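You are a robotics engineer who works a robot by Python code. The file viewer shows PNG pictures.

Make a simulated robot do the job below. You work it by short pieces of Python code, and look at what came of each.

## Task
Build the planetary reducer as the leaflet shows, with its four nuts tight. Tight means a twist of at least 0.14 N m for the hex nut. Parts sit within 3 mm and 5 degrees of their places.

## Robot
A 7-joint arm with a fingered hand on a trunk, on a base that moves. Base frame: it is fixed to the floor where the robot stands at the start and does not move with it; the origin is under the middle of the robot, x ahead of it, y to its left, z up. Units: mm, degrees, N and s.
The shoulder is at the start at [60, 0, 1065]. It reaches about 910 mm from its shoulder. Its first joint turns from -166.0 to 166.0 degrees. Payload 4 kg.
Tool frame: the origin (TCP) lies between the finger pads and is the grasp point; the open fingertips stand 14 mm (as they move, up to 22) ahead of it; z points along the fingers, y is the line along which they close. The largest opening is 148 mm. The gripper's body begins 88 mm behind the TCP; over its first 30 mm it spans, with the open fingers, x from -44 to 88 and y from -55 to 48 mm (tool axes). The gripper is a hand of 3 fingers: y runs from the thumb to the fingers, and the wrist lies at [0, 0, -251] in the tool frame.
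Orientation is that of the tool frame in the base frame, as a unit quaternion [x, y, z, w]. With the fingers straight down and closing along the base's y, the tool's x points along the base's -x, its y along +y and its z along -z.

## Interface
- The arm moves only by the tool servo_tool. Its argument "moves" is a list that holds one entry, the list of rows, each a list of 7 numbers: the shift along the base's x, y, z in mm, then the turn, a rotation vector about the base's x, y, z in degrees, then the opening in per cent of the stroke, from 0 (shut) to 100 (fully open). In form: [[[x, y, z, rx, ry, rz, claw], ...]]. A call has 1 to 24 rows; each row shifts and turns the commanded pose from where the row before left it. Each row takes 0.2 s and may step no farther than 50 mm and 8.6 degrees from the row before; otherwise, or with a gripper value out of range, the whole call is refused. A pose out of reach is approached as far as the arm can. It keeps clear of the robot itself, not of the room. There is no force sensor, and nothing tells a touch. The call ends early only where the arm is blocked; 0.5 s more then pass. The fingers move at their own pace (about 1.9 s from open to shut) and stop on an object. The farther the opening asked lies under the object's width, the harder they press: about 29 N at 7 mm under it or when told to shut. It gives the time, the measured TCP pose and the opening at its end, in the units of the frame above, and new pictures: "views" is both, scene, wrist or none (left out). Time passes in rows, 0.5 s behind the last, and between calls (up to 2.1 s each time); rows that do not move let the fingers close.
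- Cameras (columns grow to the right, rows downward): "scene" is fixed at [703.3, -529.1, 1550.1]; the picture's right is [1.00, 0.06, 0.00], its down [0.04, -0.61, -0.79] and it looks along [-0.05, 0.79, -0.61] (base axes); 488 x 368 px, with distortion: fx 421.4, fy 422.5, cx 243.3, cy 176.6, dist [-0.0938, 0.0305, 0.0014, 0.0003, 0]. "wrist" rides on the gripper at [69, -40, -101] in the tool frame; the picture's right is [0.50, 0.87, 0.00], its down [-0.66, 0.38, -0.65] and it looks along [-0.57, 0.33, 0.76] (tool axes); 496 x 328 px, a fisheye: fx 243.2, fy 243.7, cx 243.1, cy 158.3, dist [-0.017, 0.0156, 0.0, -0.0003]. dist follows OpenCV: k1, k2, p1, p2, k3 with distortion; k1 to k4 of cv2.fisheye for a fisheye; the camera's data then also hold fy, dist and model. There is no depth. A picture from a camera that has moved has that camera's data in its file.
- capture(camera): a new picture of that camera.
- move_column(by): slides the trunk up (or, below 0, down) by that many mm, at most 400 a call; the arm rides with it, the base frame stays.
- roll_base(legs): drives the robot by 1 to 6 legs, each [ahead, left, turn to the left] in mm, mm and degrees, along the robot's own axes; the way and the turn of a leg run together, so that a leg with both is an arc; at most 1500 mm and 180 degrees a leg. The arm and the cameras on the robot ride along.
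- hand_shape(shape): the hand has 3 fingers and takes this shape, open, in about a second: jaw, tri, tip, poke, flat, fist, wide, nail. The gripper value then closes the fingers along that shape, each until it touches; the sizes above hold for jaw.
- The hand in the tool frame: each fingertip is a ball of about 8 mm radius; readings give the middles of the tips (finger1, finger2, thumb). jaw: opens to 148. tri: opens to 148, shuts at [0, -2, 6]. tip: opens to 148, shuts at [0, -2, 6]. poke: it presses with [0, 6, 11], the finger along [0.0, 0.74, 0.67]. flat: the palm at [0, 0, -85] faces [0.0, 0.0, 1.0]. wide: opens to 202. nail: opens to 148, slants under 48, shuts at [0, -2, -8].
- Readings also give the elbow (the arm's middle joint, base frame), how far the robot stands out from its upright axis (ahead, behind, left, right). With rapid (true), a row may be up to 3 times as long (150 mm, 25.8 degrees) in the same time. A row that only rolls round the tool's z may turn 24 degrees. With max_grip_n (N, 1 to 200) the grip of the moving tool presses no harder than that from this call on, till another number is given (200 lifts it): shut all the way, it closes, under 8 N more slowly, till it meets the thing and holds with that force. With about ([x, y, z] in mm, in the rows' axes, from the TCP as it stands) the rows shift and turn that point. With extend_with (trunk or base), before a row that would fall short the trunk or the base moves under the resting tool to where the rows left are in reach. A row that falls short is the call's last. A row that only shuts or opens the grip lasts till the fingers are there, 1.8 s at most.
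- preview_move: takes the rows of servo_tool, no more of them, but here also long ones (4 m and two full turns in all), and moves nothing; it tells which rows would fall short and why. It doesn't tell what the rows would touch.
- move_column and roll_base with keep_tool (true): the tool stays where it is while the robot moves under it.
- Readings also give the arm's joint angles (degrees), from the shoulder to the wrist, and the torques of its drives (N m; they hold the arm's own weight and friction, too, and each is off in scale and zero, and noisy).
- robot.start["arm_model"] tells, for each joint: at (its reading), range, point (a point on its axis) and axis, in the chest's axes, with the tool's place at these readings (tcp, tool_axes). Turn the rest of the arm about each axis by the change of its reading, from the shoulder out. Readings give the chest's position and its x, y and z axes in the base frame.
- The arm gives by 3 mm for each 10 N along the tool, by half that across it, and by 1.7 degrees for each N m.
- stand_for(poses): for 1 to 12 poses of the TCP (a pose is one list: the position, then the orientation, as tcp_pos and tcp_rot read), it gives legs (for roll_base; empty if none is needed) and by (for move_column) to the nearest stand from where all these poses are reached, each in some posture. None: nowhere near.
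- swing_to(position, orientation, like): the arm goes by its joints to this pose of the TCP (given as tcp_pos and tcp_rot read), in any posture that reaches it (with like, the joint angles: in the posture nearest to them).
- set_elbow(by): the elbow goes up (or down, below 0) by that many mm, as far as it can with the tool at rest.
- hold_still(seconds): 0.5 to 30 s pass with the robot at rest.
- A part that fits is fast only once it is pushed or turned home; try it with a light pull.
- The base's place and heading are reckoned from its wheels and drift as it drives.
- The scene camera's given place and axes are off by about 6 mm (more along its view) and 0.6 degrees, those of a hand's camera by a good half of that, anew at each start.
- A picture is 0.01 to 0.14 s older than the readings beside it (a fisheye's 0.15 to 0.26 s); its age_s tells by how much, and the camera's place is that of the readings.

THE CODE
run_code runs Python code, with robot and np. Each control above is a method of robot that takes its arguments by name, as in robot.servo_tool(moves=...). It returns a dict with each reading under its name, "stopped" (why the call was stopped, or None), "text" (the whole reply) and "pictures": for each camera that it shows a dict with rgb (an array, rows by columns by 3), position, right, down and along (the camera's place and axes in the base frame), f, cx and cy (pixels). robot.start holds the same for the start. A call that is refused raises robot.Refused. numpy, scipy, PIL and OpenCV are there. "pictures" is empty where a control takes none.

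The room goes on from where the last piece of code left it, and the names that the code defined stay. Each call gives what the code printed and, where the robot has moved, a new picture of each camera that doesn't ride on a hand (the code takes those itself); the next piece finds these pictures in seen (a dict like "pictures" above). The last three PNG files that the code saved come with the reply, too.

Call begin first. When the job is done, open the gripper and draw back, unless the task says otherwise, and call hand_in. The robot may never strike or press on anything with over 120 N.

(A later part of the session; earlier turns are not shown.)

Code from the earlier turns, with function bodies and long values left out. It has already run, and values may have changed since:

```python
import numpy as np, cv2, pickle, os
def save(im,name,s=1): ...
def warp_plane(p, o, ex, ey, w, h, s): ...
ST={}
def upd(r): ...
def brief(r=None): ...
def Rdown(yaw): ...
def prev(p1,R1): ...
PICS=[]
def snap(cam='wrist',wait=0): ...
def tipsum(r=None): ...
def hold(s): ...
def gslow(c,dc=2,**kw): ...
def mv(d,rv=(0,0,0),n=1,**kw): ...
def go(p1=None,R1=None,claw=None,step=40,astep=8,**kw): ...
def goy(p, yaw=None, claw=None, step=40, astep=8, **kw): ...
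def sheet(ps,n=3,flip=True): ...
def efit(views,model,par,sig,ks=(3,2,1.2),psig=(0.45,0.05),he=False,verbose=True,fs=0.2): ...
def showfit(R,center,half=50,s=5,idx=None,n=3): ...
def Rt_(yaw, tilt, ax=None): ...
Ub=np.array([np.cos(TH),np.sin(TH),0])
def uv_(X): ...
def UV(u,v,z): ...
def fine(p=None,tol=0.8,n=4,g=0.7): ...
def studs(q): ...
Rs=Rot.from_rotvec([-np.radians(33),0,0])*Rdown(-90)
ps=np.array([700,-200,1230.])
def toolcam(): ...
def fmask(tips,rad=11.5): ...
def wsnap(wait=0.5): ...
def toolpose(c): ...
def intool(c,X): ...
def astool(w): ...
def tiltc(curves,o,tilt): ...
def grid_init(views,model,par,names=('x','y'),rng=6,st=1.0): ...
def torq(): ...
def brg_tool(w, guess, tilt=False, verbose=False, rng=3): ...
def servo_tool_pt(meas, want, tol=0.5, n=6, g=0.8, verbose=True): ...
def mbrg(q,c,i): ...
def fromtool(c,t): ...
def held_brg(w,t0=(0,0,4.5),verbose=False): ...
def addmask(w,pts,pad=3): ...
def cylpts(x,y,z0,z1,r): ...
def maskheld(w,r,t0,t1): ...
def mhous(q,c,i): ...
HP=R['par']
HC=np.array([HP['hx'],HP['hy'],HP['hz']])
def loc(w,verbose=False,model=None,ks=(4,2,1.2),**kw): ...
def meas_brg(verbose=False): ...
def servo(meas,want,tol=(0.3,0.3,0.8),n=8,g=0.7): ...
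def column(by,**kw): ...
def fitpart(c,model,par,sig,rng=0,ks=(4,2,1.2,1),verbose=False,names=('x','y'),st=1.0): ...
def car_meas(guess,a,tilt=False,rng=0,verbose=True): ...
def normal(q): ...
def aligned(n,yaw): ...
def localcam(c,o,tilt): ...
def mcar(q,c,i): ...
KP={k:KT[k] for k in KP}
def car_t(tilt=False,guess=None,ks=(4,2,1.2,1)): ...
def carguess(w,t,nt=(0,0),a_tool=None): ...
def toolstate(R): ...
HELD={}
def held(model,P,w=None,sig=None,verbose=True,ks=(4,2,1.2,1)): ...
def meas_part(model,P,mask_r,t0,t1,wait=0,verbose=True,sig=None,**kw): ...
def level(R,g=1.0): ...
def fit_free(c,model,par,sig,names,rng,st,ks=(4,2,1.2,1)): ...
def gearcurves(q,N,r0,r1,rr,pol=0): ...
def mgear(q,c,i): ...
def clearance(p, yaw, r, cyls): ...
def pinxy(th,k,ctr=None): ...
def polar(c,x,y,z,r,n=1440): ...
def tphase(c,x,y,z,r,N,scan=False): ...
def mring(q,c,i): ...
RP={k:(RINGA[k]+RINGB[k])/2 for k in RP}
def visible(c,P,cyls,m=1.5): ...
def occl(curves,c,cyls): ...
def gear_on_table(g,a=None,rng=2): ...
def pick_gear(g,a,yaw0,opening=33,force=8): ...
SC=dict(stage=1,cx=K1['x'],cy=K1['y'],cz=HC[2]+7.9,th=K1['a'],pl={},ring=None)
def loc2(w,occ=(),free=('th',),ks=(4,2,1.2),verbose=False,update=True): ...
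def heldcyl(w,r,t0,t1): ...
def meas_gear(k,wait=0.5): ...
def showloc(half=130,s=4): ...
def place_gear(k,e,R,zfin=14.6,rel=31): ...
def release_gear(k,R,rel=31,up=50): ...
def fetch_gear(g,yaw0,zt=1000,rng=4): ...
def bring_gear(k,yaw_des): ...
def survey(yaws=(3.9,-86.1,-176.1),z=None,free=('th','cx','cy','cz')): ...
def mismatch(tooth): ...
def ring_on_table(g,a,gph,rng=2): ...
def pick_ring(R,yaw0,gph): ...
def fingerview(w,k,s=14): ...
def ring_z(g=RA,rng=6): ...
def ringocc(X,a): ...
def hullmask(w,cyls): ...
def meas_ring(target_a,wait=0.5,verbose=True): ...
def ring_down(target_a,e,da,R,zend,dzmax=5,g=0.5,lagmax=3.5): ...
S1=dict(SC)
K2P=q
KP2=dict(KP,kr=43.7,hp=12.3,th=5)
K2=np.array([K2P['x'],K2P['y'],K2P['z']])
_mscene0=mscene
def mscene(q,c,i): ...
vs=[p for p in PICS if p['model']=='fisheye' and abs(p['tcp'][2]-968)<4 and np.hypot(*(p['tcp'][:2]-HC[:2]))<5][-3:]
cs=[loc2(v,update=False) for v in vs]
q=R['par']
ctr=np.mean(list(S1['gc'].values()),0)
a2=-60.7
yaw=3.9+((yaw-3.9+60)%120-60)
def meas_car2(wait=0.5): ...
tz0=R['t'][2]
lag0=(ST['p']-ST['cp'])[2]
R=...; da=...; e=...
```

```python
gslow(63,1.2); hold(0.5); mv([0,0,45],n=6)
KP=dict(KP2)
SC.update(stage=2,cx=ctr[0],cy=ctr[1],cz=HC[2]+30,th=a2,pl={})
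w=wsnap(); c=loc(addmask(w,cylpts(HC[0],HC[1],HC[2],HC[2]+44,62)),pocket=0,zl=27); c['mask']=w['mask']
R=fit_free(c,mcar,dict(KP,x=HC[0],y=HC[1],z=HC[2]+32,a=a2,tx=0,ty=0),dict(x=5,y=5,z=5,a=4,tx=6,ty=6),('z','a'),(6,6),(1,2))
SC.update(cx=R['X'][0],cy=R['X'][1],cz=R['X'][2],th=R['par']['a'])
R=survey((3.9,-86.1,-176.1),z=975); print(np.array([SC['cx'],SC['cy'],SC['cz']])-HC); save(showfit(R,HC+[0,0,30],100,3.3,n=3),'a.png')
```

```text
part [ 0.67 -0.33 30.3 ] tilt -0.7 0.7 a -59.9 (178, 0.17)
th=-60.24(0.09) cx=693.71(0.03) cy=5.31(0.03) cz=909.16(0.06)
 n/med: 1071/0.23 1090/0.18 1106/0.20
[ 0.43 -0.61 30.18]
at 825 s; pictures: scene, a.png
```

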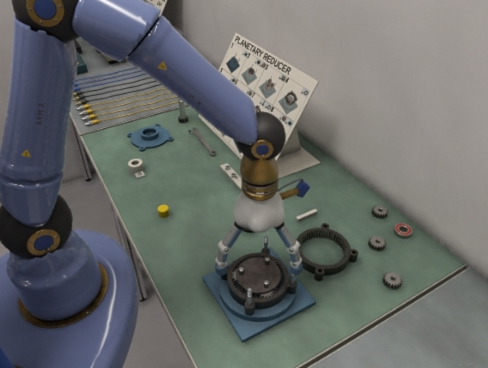

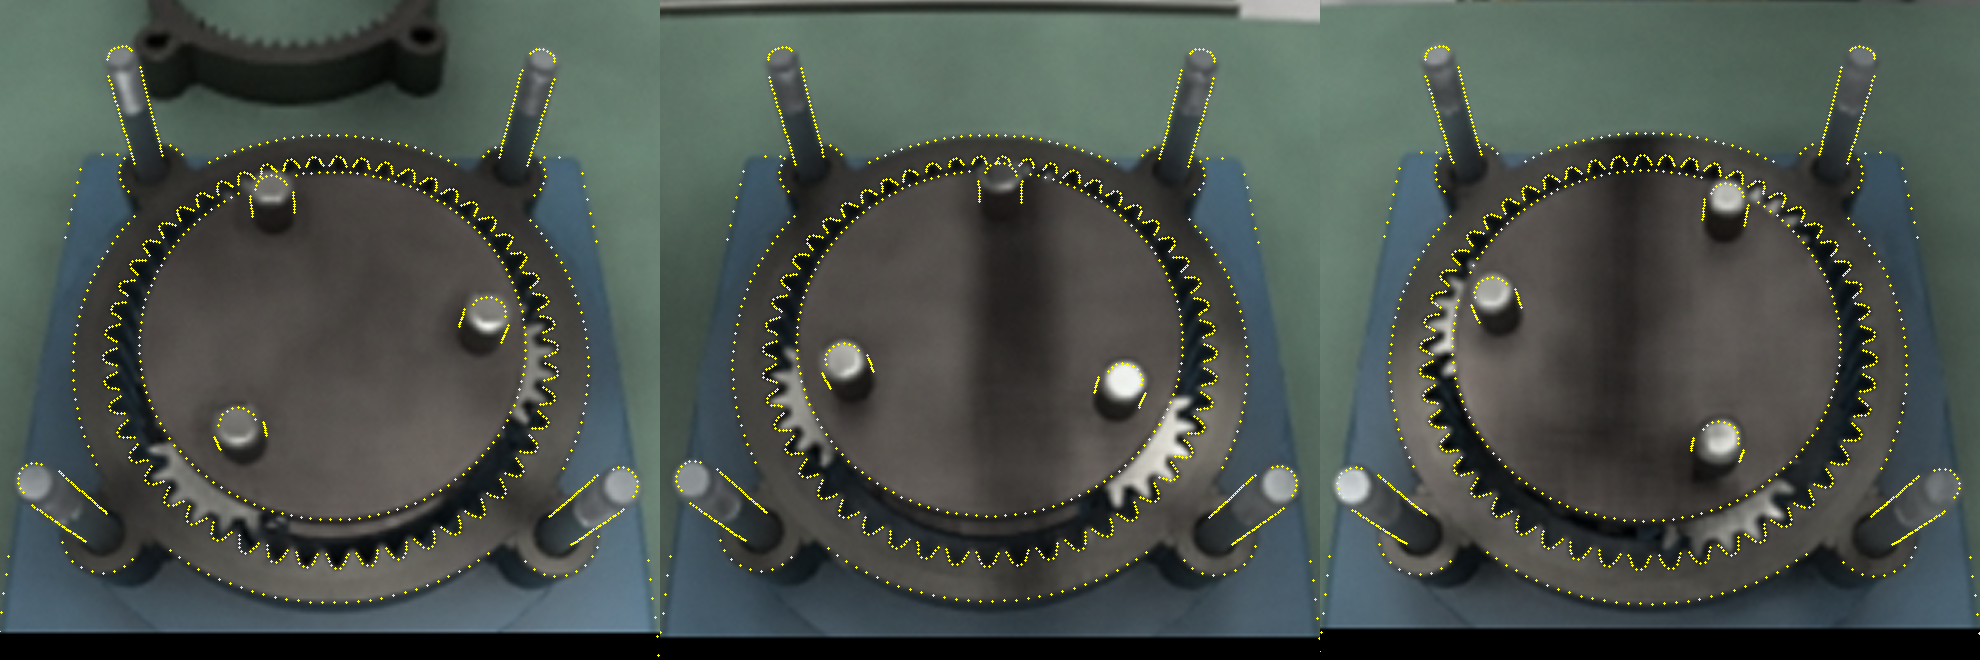

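```python
SC['want']=11.2
SH=UV(241,-261,0)
def fetch_far(g,yaw0,rng=4,back=50):
    dv=np.r_[g[:2]-SH[:2],0]; dv/=np.linalg.norm(dv)
    goy([ST['cp'][0],ST['cp'][1],1000],step=25); goy(np.r_[g[:2],985]-dv*(back+20),yaw0,claw=36,step=35); goy(np.r_[g[:2],g[2]+50]-dv*back*0.5,step=25); goy(np.r_[g[:2],g[2]+32],step=10); brief()
    R=gear_on_table(g,None,rng); R=gear_on_table(R['X'],R['par']['a'],0)
    assert R['q'][1]<0.25 and R['q'][0]>120
    return R
def retreat_far():
    p=ST['cp'].copy(); dv=np.r_[p[:2]-SH[:2],0]; dv/=np.linalg.norm(dv)
    goy(p+[0,0,30]-dv*8,step=10); goy(p+[0,0,90]-dv*50,step=20)
R=fetch_far(np.array([973.3,48.1,862.4]),10)
R=pick_gear(R['X'],R['par']['a'],10)
assert abs(R['t'][2]-4)<1.5 and R['q'][1]<0.25
retreat_far()
e,R=bring_gear(0,30); im1=showloc(130,3.5)
assert np.hypot(e[0],e[1])<5 and R['q'][1]<0.25
e,R=place_gear(0,e,R,zfin=15.3)
if e[2]<17.5: release_gear(0,R)
save(np.hstack([im1,showloc(130,3.5)]),'a.png')
```

```text
t 833.7 p [972.1, 48.0, 894.2] q [-0.087, 0.996, 0.002, 0.001] w 52.4 J [73.6, 66.8, 9.0, 41.3, -8.5, 72.2, -84.9] stop None
  gear [974.26  48.34 861.02] a 5.5 tool [-1.77 -0.94 33.02] (208, 0.11) [-20.85  -6.04]
  gear [974.28  48.25 861.32] a 5.5 tool [-1.78 -0.96 32.79] (208, 0.12) [-20.71  -6.4 ]
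  gear [975.01  48.46 862.1 ] a 5.5 tool [ 0.63 -0.4  21.57] (195, 0.11) [-21.04  -6.27]
  gear [973.95  49.13 862.22] a 5.6 tool [-1.49 -0.03  9.24] (198, 0.11) [-20.85  -6.3 ]
  gear [974.01  47.92 862.1 ] a 5.4 tool [-1.42  0.01  3.97] (184, 0.12) [-20.79  -6.4 ]
  gear [974.17  48.41 861.7 ] a 5.5 tool [-0.48  0.01  3.11] (188, 0.11) [-20.11  -5.95]
  gear [974.32  48.89 862.08] a 5.2 tool [-0.56  0.27  2.61] (97, 0.16) [-21.16  -6.56]
w 36.4 r [24.3 24.  25.2] z [5.  4.5 4.4]
held [-0.86  0.5   3.1 ] n [-0.13 -0.09] a -179.6 (98, 0.14) w 36.3 r [24.3 24.  25.2] z [5.  4.5 4.4] [-21.15  -6.68]
yaw 31.586172425314317 clear [np.float64(20.2), np.float64(17.4)]
t850.2 gear-pin [-1.44  0.13 59.67] tilt 0.9 0.1 phase 10.9 th -58.3 tz 3.1 (98, 0.17) (586, 0.24) T [-10.43  -5.39] lagz -0.9
t851.6 gear-pin [ 2.86 -0.11 30.26] tilt 0.5 0.1 phase 10.5 th -60.5 tz 2.8 (97, 0.1) (568, 0.24) T [-11.03  -5.1 ] lagz 0.6
t852.7 gear-pin [ 0.05  0.77 30.36] tilt 0.4 0.0 phase 10.5 th -60.5 tz 2.7 (96, 0.12) (552, 0.21) T [-10.46  -5.16] lagz 0.8
t853.6 gear-pin [-0.87 -0.29 28.94] tilt 0.4 -0.0 phase 10.5 th -60.4 tz 2.8 (95, 0.14) (533, 0.25) T [-10.66  -5.13] lagz -0.3
t854.8 gear-pin [ 0.54  1.09 27.77] tilt 0.6 -0.0 phase 10.5 th -60.6 tz 2.9 (95, 0.12) (548, 0.23) T [-10.94  -5.04] lagz 0.8
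t856.3 gear-pin [-0.4   1.14 25.23] tilt 1.2 -0.2 phase 11.0 th -60.6 tz 3.0 (91, 0.14) (544, 0.24) T [-10.68  -4.94] lagz 1.9
t857.7 gear-pin [-0.3   0.87 20.91] tilt 1.2 -0.2 phase 10.9 th -60.5 tz 2.9 (94, 0.13) (537, 0.23) T [-11.12  -4.89] lagz 1.0
t858.8 gear-pin [ 0.02  0.48 16.31] tilt 1.0 -0.1 phase 10.9 th -60.7 tz 2.9 (93, 0.11) (537, 0.26) T [-11.11  -4.81] lagz -0.3
t860.1 gear-pin [ 0.88  0.51 15.11] tilt 0.4 0.2 phase 10.4 th -60.7 tz 2.9 (89, 0.1) (533, 0.31) T [-11.08  -4.94] lagz 0.2
th=-60.19(0.22) f0=10.46(0.09) dx0=0.32(0.13) dy0=-0.25(0.15) dz0=0.43(0.30)
 n/med: 891/0.18
{'stage': 2, 'cx': np.float64(693.7110980250212), 'cy': np.float64(5.314763505177886), 'cz': np.float64(909.1557515376321), 'th': np.float64(-60.18764317158414), 'pl': {0: np.float64(10.4624523984294)}, 'ring': {'x': np.float64(693.5128259934718), 'y': np.float64(5.632455611236337), 'z': np.float64(903.1136163664542), 'a': np.float64(-11.216387540426535), 'g': 4.43}, 'gc': {}, 'want': 11.2}
at 864 s; pictures: scene, a.png
```

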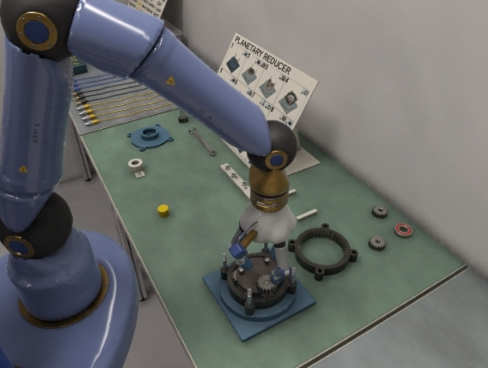

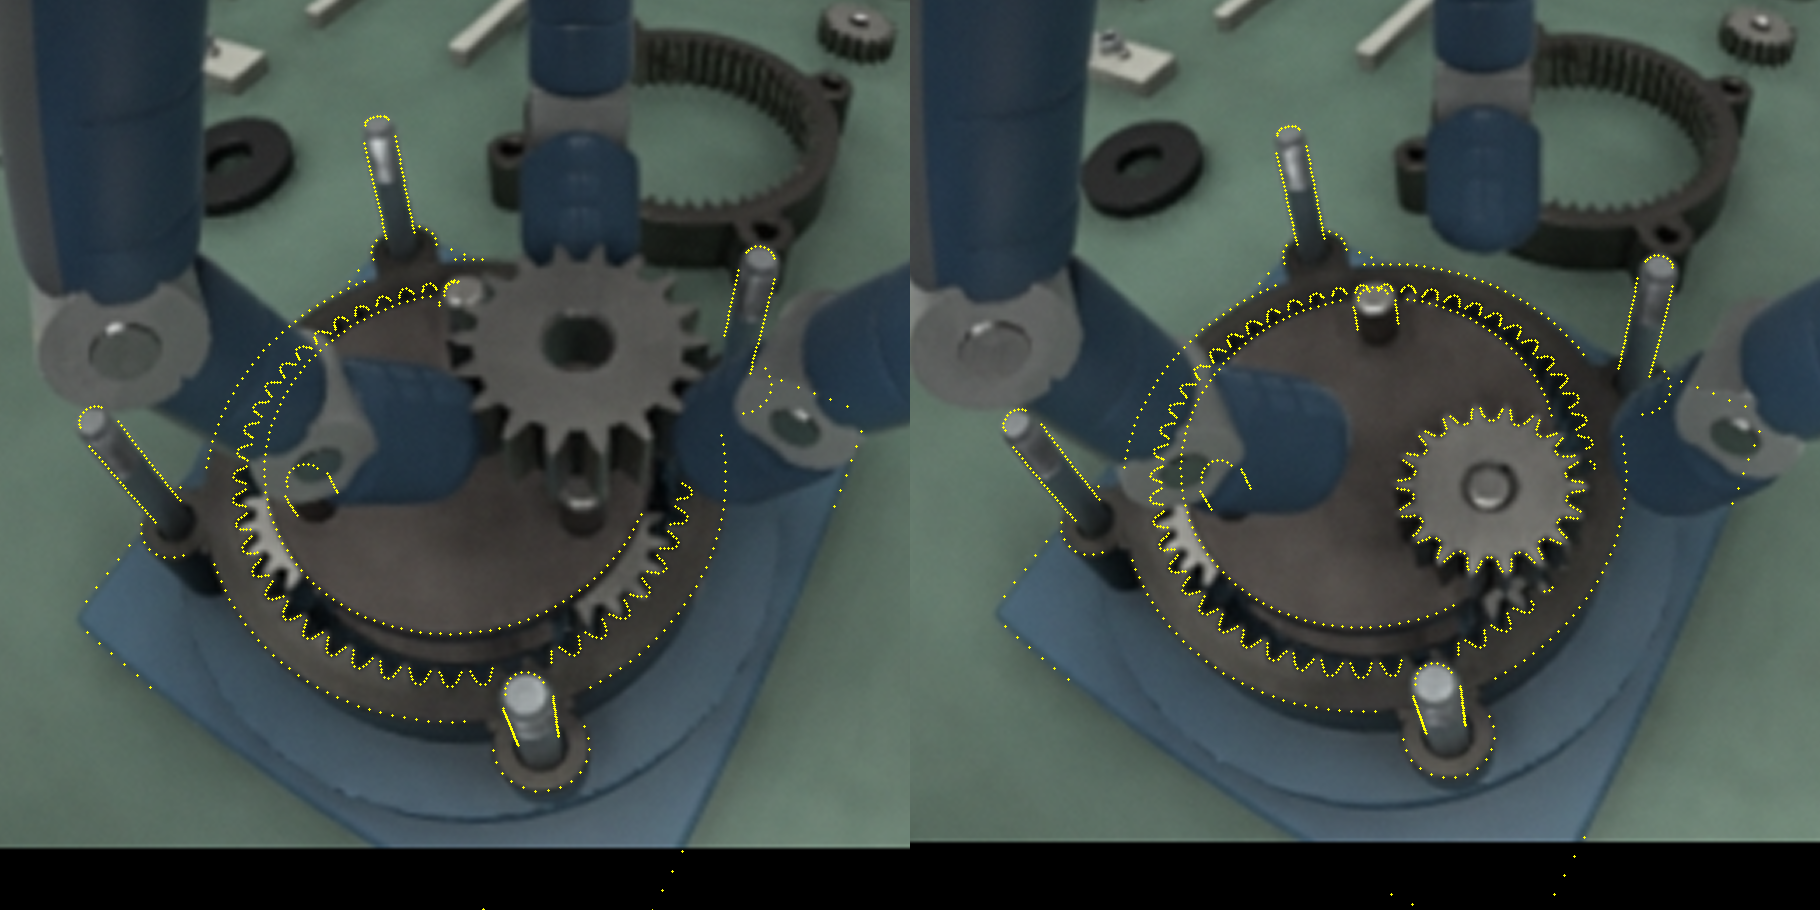

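```python
g=np.array([959.5,153.4,862.4])
for z in (894,866):
    t=prev([g[0]+3,g[1]+1,z],Rdown(10)); print(t.split('\n')[0]); assert t.startswith('every row')
R=fetch_far(g,10)
R=pick_gear(R['X'],R['par']['a'],10); brief()
assert abs(R['t'][2]-4)<1.5 and R['q'][1]<0.25
retreat_far()
SC['pl'][0]=11.0
e,R=bring_gear(1,30); im1=showloc(130,3.5)
assert np.hypot(e[0],e[1])<5 and R['q'][1]<0.25
e,R=place_gear(1,e,R,zfin=15.3)
if e[2]<17.5: release_gear(1,R)
save(np.hstack([im1,showloc(130,3.5)]),'a.png')
```

```text
every row is in reach
every row is in reach
  off by [-0.8   2.32  3.6 ]
  off by [-4.03  2.48 -0.9 ]
  off by [-4.29  2.23 -0.3 ]
  off by [-2.1  3.5  0.8]
t 868.8 p [957.4, 156.9, 895.2] q [-0.088, 0.996, 0.0, -0.001] w 54.1 J [63.0, 75.3, 9.8, 24.0, -9.6, 81.1, -76.6] stop None
  gear [960.93 154.24 862.35] a 17.5 tool [-2.76 -3.17 33.33] (200, 0.11) [-21.62  -6.28]
  gear [960.91 154.27 862.18] a 17.5 tool [-2.73 -3.15 33.54] (202, 0.11) [-21.02  -6.44]
  gear [959.49 154.3  862.24] a 17.6 tool [-0.05 -1.72 23.08] (201, 0.11) [-21.53  -6.45]
  gear [960.49 154.41 861.49] a 17.6 tool [ 1.57 -0.38  8.01] (201, 0.13) [-21.7   -6.45]
  gear [960.3  154.73 861.98] a 17.7 tool [0.05 0.65 4.24] (183, 0.12) [-21.06  -6.45]
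  gear [960.31 154.76 861.98] a 17.7 tool [0.04 0.62 4.16] (182, 0.09) [-21.29  -6.51]
  gear [960.43 154.77 863.15] a 17.5 tool [-0.68 -0.52  3.18] (186, 0.1) [-20.89  -6.15]
  gear [960.74 154.86 863.07] a 17.0 tool [-0.7  -0.44  3.13] (100, 0.16) [-21.26  -6.41]
w 38.9 r [23.8 24.3 26.8] z [3.9 4.4 5.5]
held [-0.7  -0.22  3.63] n [0.82 0.29] a 180.0 (103, 0.16) w 38.8 r [23.8 24.3 26.8] z [3.9 4.4 5.5] [-21.7   -6.77]
t 880.0 p [958.8, 154.8, 874.0] q [-0.15, 0.989, 0.0, -0.001] w 38.8 J [63.3, 77.1, 10.3, 24.1, -10.2, 79.2, -83.9] stop None
yaw 30.995072487008088 clear [np.float64(6.0), np.float64(3.3)]
t886.8 gear-pin [ 0.43  2.37 58.12] tilt 0.7 0.0 phase 10.5 th -59.5 tz 4.1 (88, 0.13) (629, 0.16) T [-10.87  -5.56] lagz -0.1
t888.2 gear-pin [-0.73  0.7  30.42] tilt 0.2 0.0 phase 10.4 th -59.7 tz 3.4 (91, 0.12) (564, 0.13) T [-11.4   -5.21] lagz 0.1
t889.2 gear-pin [ 0.36  0.82 30.  ] tilt 0.2 -0.1 phase 10.3 th -59.7 tz 3.4 (90, 0.11) (565, 0.14) T [-11.3   -5.19] lagz 0.3
t890.1 gear-pin [ 0.45 -0.1  29.35] tilt 0.3 -0.2 phase 10.3 th -59.8 tz 3.6 (90, 0.11) (561, 0.15) T [-11.32  -5.09] lagz -0.8
t891.3 gear-pin [ 0.54 -0.21 25.96] tilt 0.2 0.3 phase 10.5 th -59.8 tz 3.4 (91, 0.1) (556, 0.15) T [-11.31  -5.1 ] lagz -0.1
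t892.6 gear-pin [ 0.24 -0.4  24.28] tilt 1.7 -0.9 phase 10.6 th -59.6 tz 2.8 (94, 0.14) (559, 0.16) T [-9.98 -3.33] lagz 2.7
t893.8 gear-pin [ 0.16 -0.79 17.76] tilt 0.7 0.0 phase 10.4 th -58.9 tz 3.6 (97, 0.1) (533, 0.15) T [-11.74  -4.87] lagz 1.8
t894.9 gear-pin [ 1.28 -0.82 15.55] tilt 0.8 0.5 phase 10.7 th -58.3 tz 3.5 (98, 0.12) (534, 0.14) T [-11.58  -5.26] lagz 0.8
th=-61.29(0.33) f0=10.66(0.08) dx0=0.59(0.19) dy0=-0.67(0.10) dz0=-0.08(0.29) f1=9.81(0.09) dx1=-0.53(0.18) dy1=-0.52(0.16) dz1=0.02(0.30)
 n/med: 842/0.14
{'stage': 2, 'cx': np.float64(693.7110980250212), 'cy': np.float64(5.314763505177886), 'cz': np.float64(909.1557515376321), 'th': np.float64(-61.290878991076056), 'pl': {0: np.float64(10.656123353762357), 1: np.float64(9.808324842004094)}, 'ring': {'x': np.float64(693.5128259934718), 'y': np.float64(5.632455611236337), 'z': np.float64(903.1136163664542), 'a': np.float64(-11.216387540426535), 'g': 4.43}, 'gc': {}, 'want': 11.2}
at 899 s; pictures: scene, a.png
```

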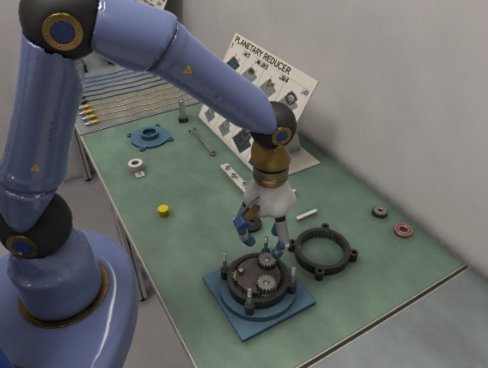

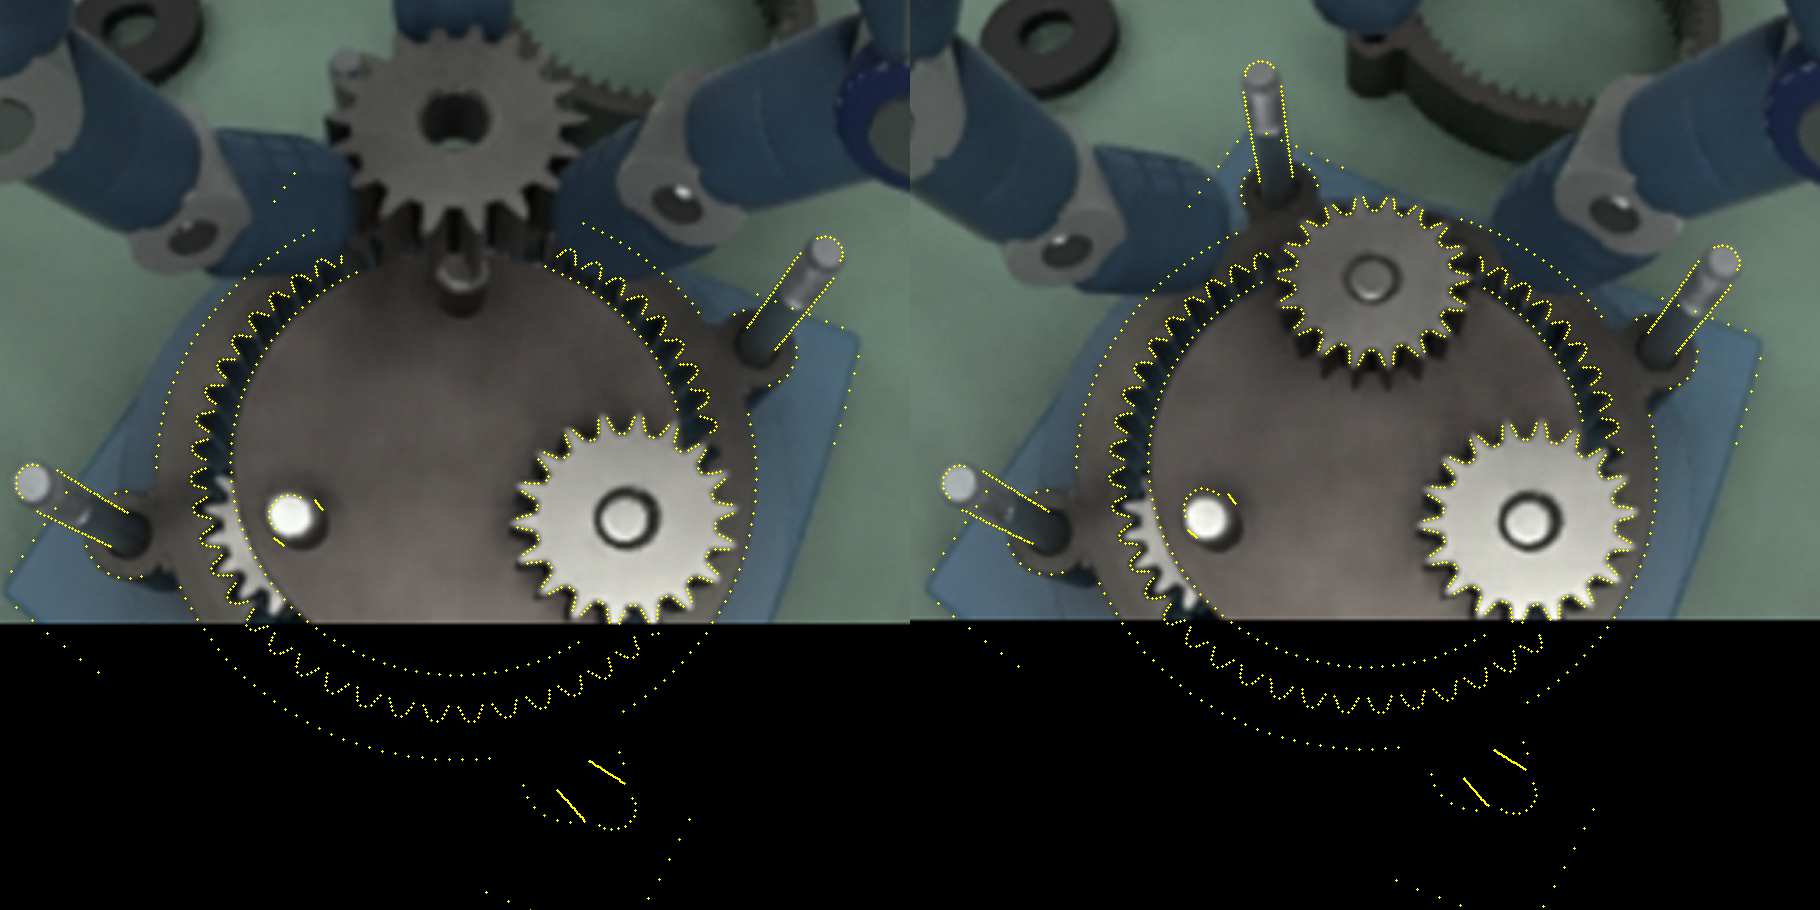

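```python
Rd=Rt_(63.5,22,33.5); G6=np.array([985.5,261.1,862.4]); TIP1=np.array([12.7,7.3,6])
def tip_tcp(X): return np.array(X)-Rd.apply(TIP1)
print(prev(tip_tcp(G6+[0,0,5]),Rd))
goy([ST['cp'][0],ST['cp'][1],1000],step=25); goy(UV(780,-330,990),63.5,claw=9); go(UV(840,-330,960),Rd); ST['yaw']=63.5
go(tip_tcp(G6+[0,0,35])-Ub*15,Rd,step=20); fine(); brief(); print(tipsum())
R=gear_on_table(G6,None,4)
save(np.hstack([cv2.resize(R['cams'][0]['rgb'][::-1,::-1],(992,656)),showfit(R,G6,55,6,n=1)[:656]]),'a.png')
```

```text
every row is in reach
fingertips at the last pose, as now bent (base frame): [[972.0, 251.0, 860.0], [993.0, 298.0, 878.0], [1022.0, 253.0, 877.0]]
  off by [0.3  3.89 0.9 ]
  off by [0.43 1.97 3.9 ]
  off by [-3.13  2.2   1.35]
t 904.9 p [983.0, 259.7, 908.5] q [-0.517, 0.835, 0.006, 0.19] w 13.0 J [62.6, 65.2, 19.7, 47.4, -19.6, 47.8, -118.2] stop None
w 13.0 r [14.4 13.5 15.1] z [5.8 6.1 6.2]
  gear [986.08 261.21 862.97] a 14.8 tool [12.04  6.83 43.76] (147, 0.08) [-20.66  -6.48]
at 905 s; pictures: scene, a.png
```

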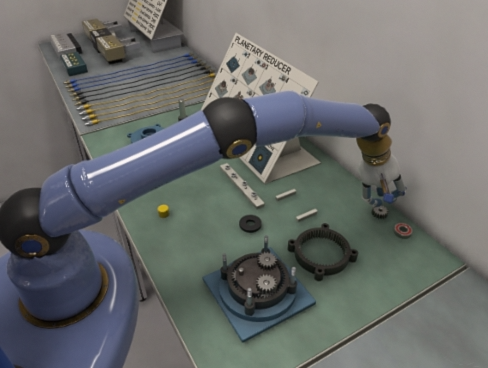

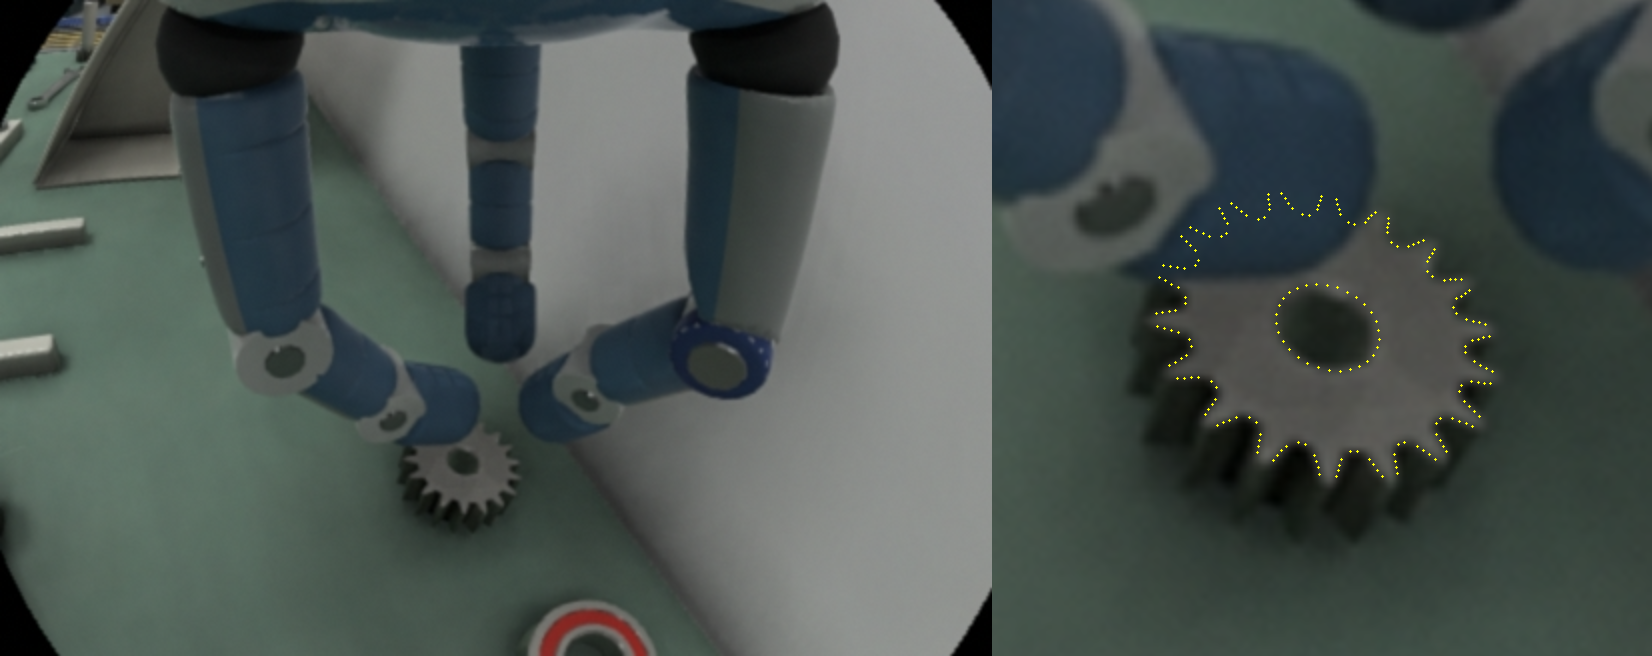

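```python
def touch_down(zmin,step=1.5,dT=2.2):
    T0=torq()[1]; l0=(ST['p']-ST['cp'])[2]
    while ST['cp'][2]>zmin:
        mv([0,0,-step]); T=torq()[1]; print('   z %.1f lag %.1f dT %.1f'%(ST['p'][2],(ST['p']-ST['cp'])[2],T-T0),tipsum())
        if T-T0>dT: return True
    return False
G6=R['X'].copy()
go(tip_tcp(G6+[0,0,13]),Rd,step=6); fine(tol=0.9)
print(touch_down(tip_tcp(G6+[0,0,0])[2]))
wa=wsnap()
mv(-Ub*25,n=8); wb=wsnap(); print(ST['p']-ST['cp'],torq()[[1,3]],tipsum())
save(sheet([wa,wb],2),'a.png',2)
```

```text
z 883.4 lag -2.1 dT 0.0 w 13.0 r [14.4 13.5 15.1] z [5.8 6.1 6.2]
   z 882.9 lag -1.1 dT 0.6 w 13.0 r [14.4 13.5 15.1] z [5.8 6.1 6.2]
   z 882.3 lag -0.2 dT 0.7 w 13.0 r [14.  13.5 15.1] z [5.6 6.1 6.2]
   z 881.8 lag 0.8 dT 2.3 w 12.4 r [12.9 13.5 15.1] z [5.1 6.1 6.2]
True
[ 0.13 -0.39  1.68] [-15.31  -3.12] w 13.0 r [13.8 13.5 15.1] z [4.2 6.1 6.2]
at 914 s; pictures: scene, a.png
```

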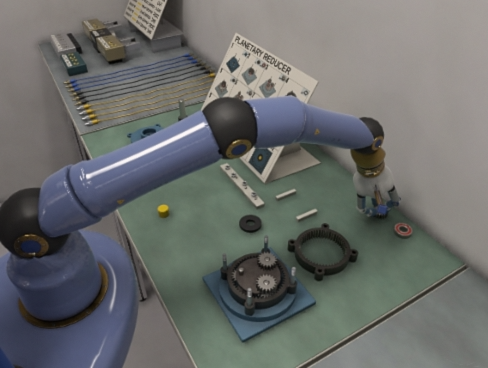

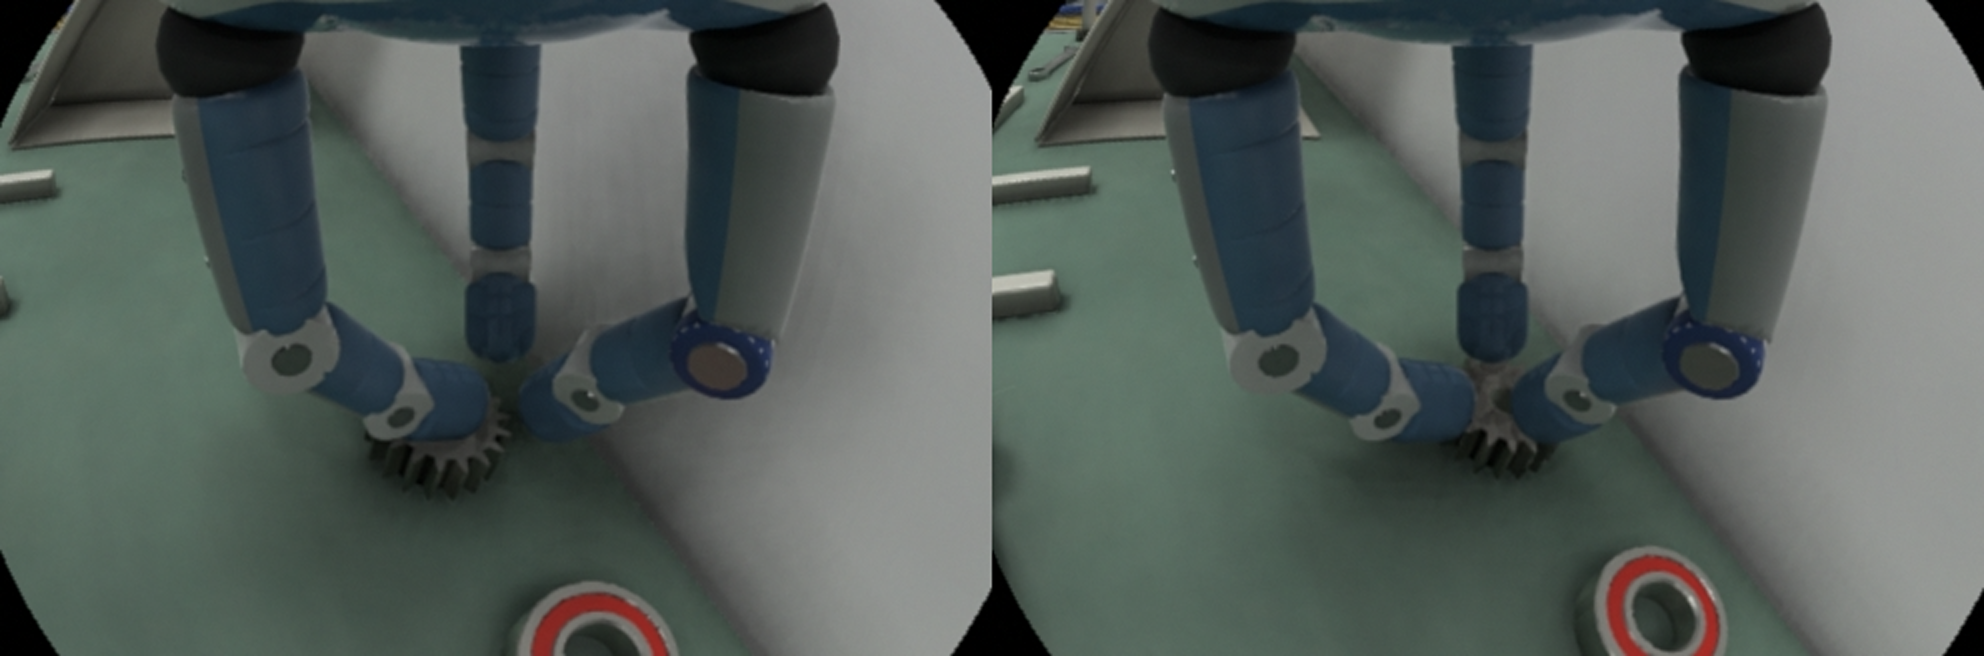

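```python
mv([0,0,35],n=5); R=gear_on_table(G6-Ub*8,None,6); G6=R['X'].copy(); print(uv_(G6))
go(UV(800,-330,1000),Rd); go(UV(700,-380,1150),Rdown(0)); ST['yaw']=0
goy((690,-100,1200),-90); go(ps,Rs)
upd(robot.hand_shape(shape='poke')); ST['claw']=100; hold(1); print(ST['r']['fingertips'],ST['r']['gripper_width'])
s_=snap('scene'); w=snap()
im=warp_plane(s_,ST['p']+ST['R'].apply([0,0,-50]),ST['R'].apply([0,1,0]),ST['R'].apply([0,0,1]),200,164,4)
save(np.hstack([im,cv2.resize(w['rgb'][::-1,::-1],(992,656))]),'a.png')
```

```text
gear [984.95 260.43 862.11] a 14.7 tool [ 5.99  4.13 52.66] (164, 0.12) [-19.9   -6.48]
[ 965. -326.]
[[16.3, 10.1, -32.2], [-15.6, 10.0, -32.1], [0.7, 0.2, 6.0]] 0.1
at 927 s; pictures: scene, a.png
```

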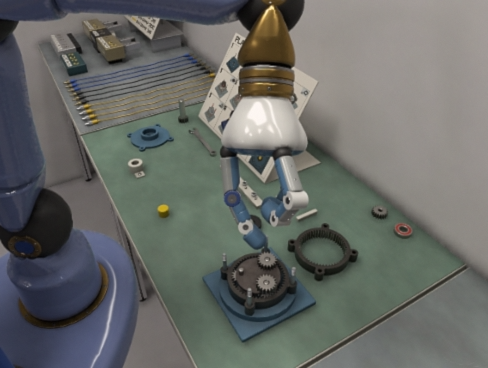

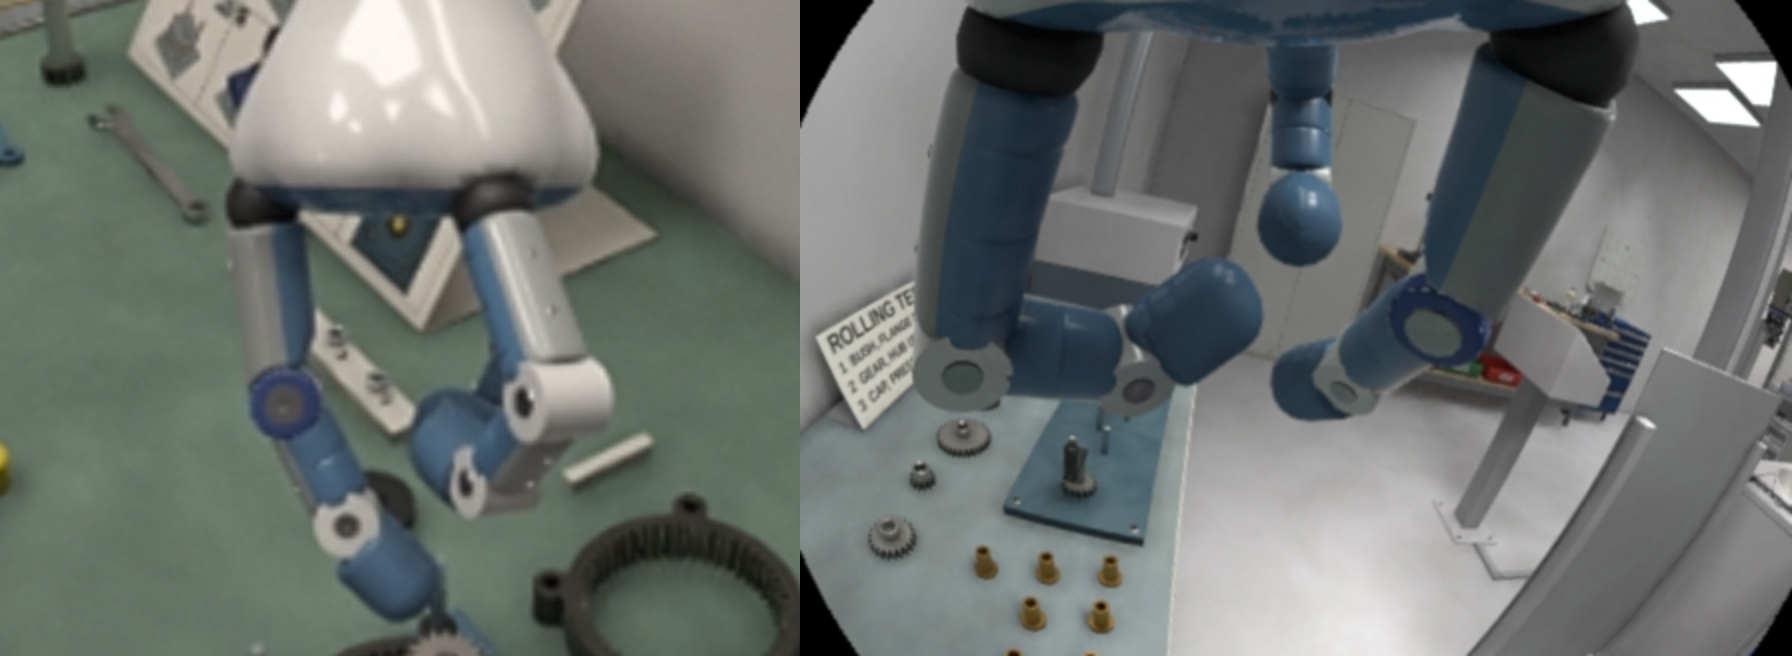

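```python
import inspect
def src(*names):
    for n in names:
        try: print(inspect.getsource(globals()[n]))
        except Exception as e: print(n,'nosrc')
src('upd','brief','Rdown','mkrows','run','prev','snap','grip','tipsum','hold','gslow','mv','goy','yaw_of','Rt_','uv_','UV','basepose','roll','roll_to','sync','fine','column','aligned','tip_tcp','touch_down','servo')
```

```text
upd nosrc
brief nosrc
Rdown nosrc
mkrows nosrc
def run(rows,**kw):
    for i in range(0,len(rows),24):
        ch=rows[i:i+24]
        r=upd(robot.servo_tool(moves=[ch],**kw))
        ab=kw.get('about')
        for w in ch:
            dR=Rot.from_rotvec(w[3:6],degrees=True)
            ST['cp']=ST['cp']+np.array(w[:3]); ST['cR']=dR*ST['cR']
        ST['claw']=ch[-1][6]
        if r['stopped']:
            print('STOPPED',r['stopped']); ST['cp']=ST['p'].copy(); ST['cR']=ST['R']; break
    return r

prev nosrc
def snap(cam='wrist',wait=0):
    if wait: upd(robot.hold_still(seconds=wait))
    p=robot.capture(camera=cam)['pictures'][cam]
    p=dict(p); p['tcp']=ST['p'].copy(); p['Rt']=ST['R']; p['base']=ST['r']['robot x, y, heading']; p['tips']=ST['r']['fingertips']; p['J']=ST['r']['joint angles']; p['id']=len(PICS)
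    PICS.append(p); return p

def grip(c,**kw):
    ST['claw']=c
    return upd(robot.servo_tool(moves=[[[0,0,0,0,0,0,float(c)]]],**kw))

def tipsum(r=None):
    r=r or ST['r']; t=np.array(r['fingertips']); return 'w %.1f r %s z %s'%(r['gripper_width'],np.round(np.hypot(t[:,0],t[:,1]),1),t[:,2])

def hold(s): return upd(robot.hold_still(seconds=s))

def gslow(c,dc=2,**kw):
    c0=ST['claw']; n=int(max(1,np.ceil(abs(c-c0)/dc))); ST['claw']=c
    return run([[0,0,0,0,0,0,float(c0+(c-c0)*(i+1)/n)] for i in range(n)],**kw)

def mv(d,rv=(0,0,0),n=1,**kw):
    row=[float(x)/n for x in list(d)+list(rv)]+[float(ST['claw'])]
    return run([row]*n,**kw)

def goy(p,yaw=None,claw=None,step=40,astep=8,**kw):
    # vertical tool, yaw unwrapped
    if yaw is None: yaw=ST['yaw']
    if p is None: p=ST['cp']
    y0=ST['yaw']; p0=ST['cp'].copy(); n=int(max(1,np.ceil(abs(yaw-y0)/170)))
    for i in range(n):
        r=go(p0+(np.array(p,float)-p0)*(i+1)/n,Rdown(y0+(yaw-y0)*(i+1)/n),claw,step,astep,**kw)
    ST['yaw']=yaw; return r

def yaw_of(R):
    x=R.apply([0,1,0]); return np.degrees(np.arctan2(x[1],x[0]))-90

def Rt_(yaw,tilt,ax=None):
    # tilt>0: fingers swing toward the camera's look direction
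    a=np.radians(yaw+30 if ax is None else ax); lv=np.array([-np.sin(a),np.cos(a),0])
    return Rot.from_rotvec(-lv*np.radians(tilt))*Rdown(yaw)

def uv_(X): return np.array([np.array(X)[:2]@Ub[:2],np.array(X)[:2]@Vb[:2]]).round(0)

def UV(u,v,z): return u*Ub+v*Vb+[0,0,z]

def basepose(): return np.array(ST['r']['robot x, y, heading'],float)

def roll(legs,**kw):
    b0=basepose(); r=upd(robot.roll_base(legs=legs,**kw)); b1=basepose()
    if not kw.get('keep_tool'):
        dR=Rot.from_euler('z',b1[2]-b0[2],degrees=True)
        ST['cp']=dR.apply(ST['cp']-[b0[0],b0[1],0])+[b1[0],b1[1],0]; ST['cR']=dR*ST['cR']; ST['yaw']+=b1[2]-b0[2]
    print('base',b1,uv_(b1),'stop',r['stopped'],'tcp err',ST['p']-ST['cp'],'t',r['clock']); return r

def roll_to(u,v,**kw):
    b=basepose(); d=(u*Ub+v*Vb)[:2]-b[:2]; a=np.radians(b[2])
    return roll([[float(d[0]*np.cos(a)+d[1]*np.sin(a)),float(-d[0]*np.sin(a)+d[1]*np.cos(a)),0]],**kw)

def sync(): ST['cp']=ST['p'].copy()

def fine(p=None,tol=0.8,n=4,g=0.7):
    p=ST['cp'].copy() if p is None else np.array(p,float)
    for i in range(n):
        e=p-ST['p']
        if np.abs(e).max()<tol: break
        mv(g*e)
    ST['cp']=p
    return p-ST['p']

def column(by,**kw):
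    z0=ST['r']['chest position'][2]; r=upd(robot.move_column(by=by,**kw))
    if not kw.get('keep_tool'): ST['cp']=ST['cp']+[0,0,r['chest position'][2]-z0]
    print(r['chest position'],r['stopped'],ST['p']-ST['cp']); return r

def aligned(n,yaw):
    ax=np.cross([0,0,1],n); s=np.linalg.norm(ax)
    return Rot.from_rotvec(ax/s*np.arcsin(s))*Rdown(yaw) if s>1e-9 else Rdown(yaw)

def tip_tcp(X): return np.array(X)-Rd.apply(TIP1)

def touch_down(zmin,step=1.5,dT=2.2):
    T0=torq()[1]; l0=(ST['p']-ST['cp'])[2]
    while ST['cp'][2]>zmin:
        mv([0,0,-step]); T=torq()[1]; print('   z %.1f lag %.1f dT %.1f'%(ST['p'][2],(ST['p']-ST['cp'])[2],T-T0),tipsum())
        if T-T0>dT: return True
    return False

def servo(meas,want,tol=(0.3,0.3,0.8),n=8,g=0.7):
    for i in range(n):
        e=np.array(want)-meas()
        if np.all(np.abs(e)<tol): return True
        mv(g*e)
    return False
at 927 s; pictures: none, as the robot has not moved
```

```python
import linecache
ks=[k for k in linecache.cache if not k.startswith('/usr') and 'site-packages' not in k]
print(len(ks),ks[-12:])
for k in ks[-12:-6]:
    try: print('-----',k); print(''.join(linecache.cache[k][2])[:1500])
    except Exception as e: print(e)
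s=snap('scene'); w=snap()
save(s['rgb'],'/workdir/a.png',2.5); save(w['rgb'][::-1,::-1].copy(),'/workdir/b.png',2.5)
```

```text
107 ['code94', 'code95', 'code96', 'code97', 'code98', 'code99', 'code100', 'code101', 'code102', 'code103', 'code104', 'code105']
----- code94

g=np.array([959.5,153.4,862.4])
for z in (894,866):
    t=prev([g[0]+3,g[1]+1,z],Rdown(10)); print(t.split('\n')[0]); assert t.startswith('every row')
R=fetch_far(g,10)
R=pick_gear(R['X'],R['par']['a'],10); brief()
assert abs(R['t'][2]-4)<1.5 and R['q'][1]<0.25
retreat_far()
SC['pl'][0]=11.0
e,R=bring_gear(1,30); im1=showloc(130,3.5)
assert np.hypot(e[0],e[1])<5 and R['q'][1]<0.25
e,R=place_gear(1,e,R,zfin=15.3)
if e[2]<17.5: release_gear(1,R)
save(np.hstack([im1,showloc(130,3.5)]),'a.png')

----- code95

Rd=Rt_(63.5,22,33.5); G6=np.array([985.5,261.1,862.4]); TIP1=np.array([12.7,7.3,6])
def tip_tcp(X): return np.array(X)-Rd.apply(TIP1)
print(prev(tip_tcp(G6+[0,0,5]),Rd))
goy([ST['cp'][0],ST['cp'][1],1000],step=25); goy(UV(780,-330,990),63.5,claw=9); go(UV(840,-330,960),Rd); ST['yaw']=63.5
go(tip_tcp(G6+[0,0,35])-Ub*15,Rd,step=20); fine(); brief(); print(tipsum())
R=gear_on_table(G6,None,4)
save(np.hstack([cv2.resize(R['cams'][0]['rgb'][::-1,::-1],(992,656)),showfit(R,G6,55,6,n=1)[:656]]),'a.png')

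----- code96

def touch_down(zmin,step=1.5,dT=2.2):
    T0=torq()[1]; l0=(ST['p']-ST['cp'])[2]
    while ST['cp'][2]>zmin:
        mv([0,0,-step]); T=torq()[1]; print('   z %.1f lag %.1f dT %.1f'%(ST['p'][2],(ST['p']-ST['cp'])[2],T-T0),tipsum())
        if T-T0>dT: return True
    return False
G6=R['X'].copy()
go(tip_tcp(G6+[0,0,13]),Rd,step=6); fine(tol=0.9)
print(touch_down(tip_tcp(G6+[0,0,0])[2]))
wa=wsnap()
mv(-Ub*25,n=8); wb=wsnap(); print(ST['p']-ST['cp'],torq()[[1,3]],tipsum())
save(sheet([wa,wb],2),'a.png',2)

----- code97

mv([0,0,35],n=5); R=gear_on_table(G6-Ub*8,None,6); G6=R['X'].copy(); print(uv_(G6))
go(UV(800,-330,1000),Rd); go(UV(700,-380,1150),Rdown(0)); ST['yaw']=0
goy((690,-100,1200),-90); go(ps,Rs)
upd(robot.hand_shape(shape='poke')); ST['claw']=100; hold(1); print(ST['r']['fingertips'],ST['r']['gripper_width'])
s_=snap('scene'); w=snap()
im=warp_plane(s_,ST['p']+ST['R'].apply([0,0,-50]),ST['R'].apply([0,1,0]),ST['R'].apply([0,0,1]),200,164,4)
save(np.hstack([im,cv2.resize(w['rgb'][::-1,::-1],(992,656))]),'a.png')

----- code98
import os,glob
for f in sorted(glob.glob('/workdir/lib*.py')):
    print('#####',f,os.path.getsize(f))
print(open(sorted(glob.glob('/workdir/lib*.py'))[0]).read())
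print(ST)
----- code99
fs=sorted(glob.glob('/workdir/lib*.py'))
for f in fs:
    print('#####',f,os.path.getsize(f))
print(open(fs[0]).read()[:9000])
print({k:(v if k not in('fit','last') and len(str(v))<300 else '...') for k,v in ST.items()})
at 927 s; pictures: a.png, b.png
```

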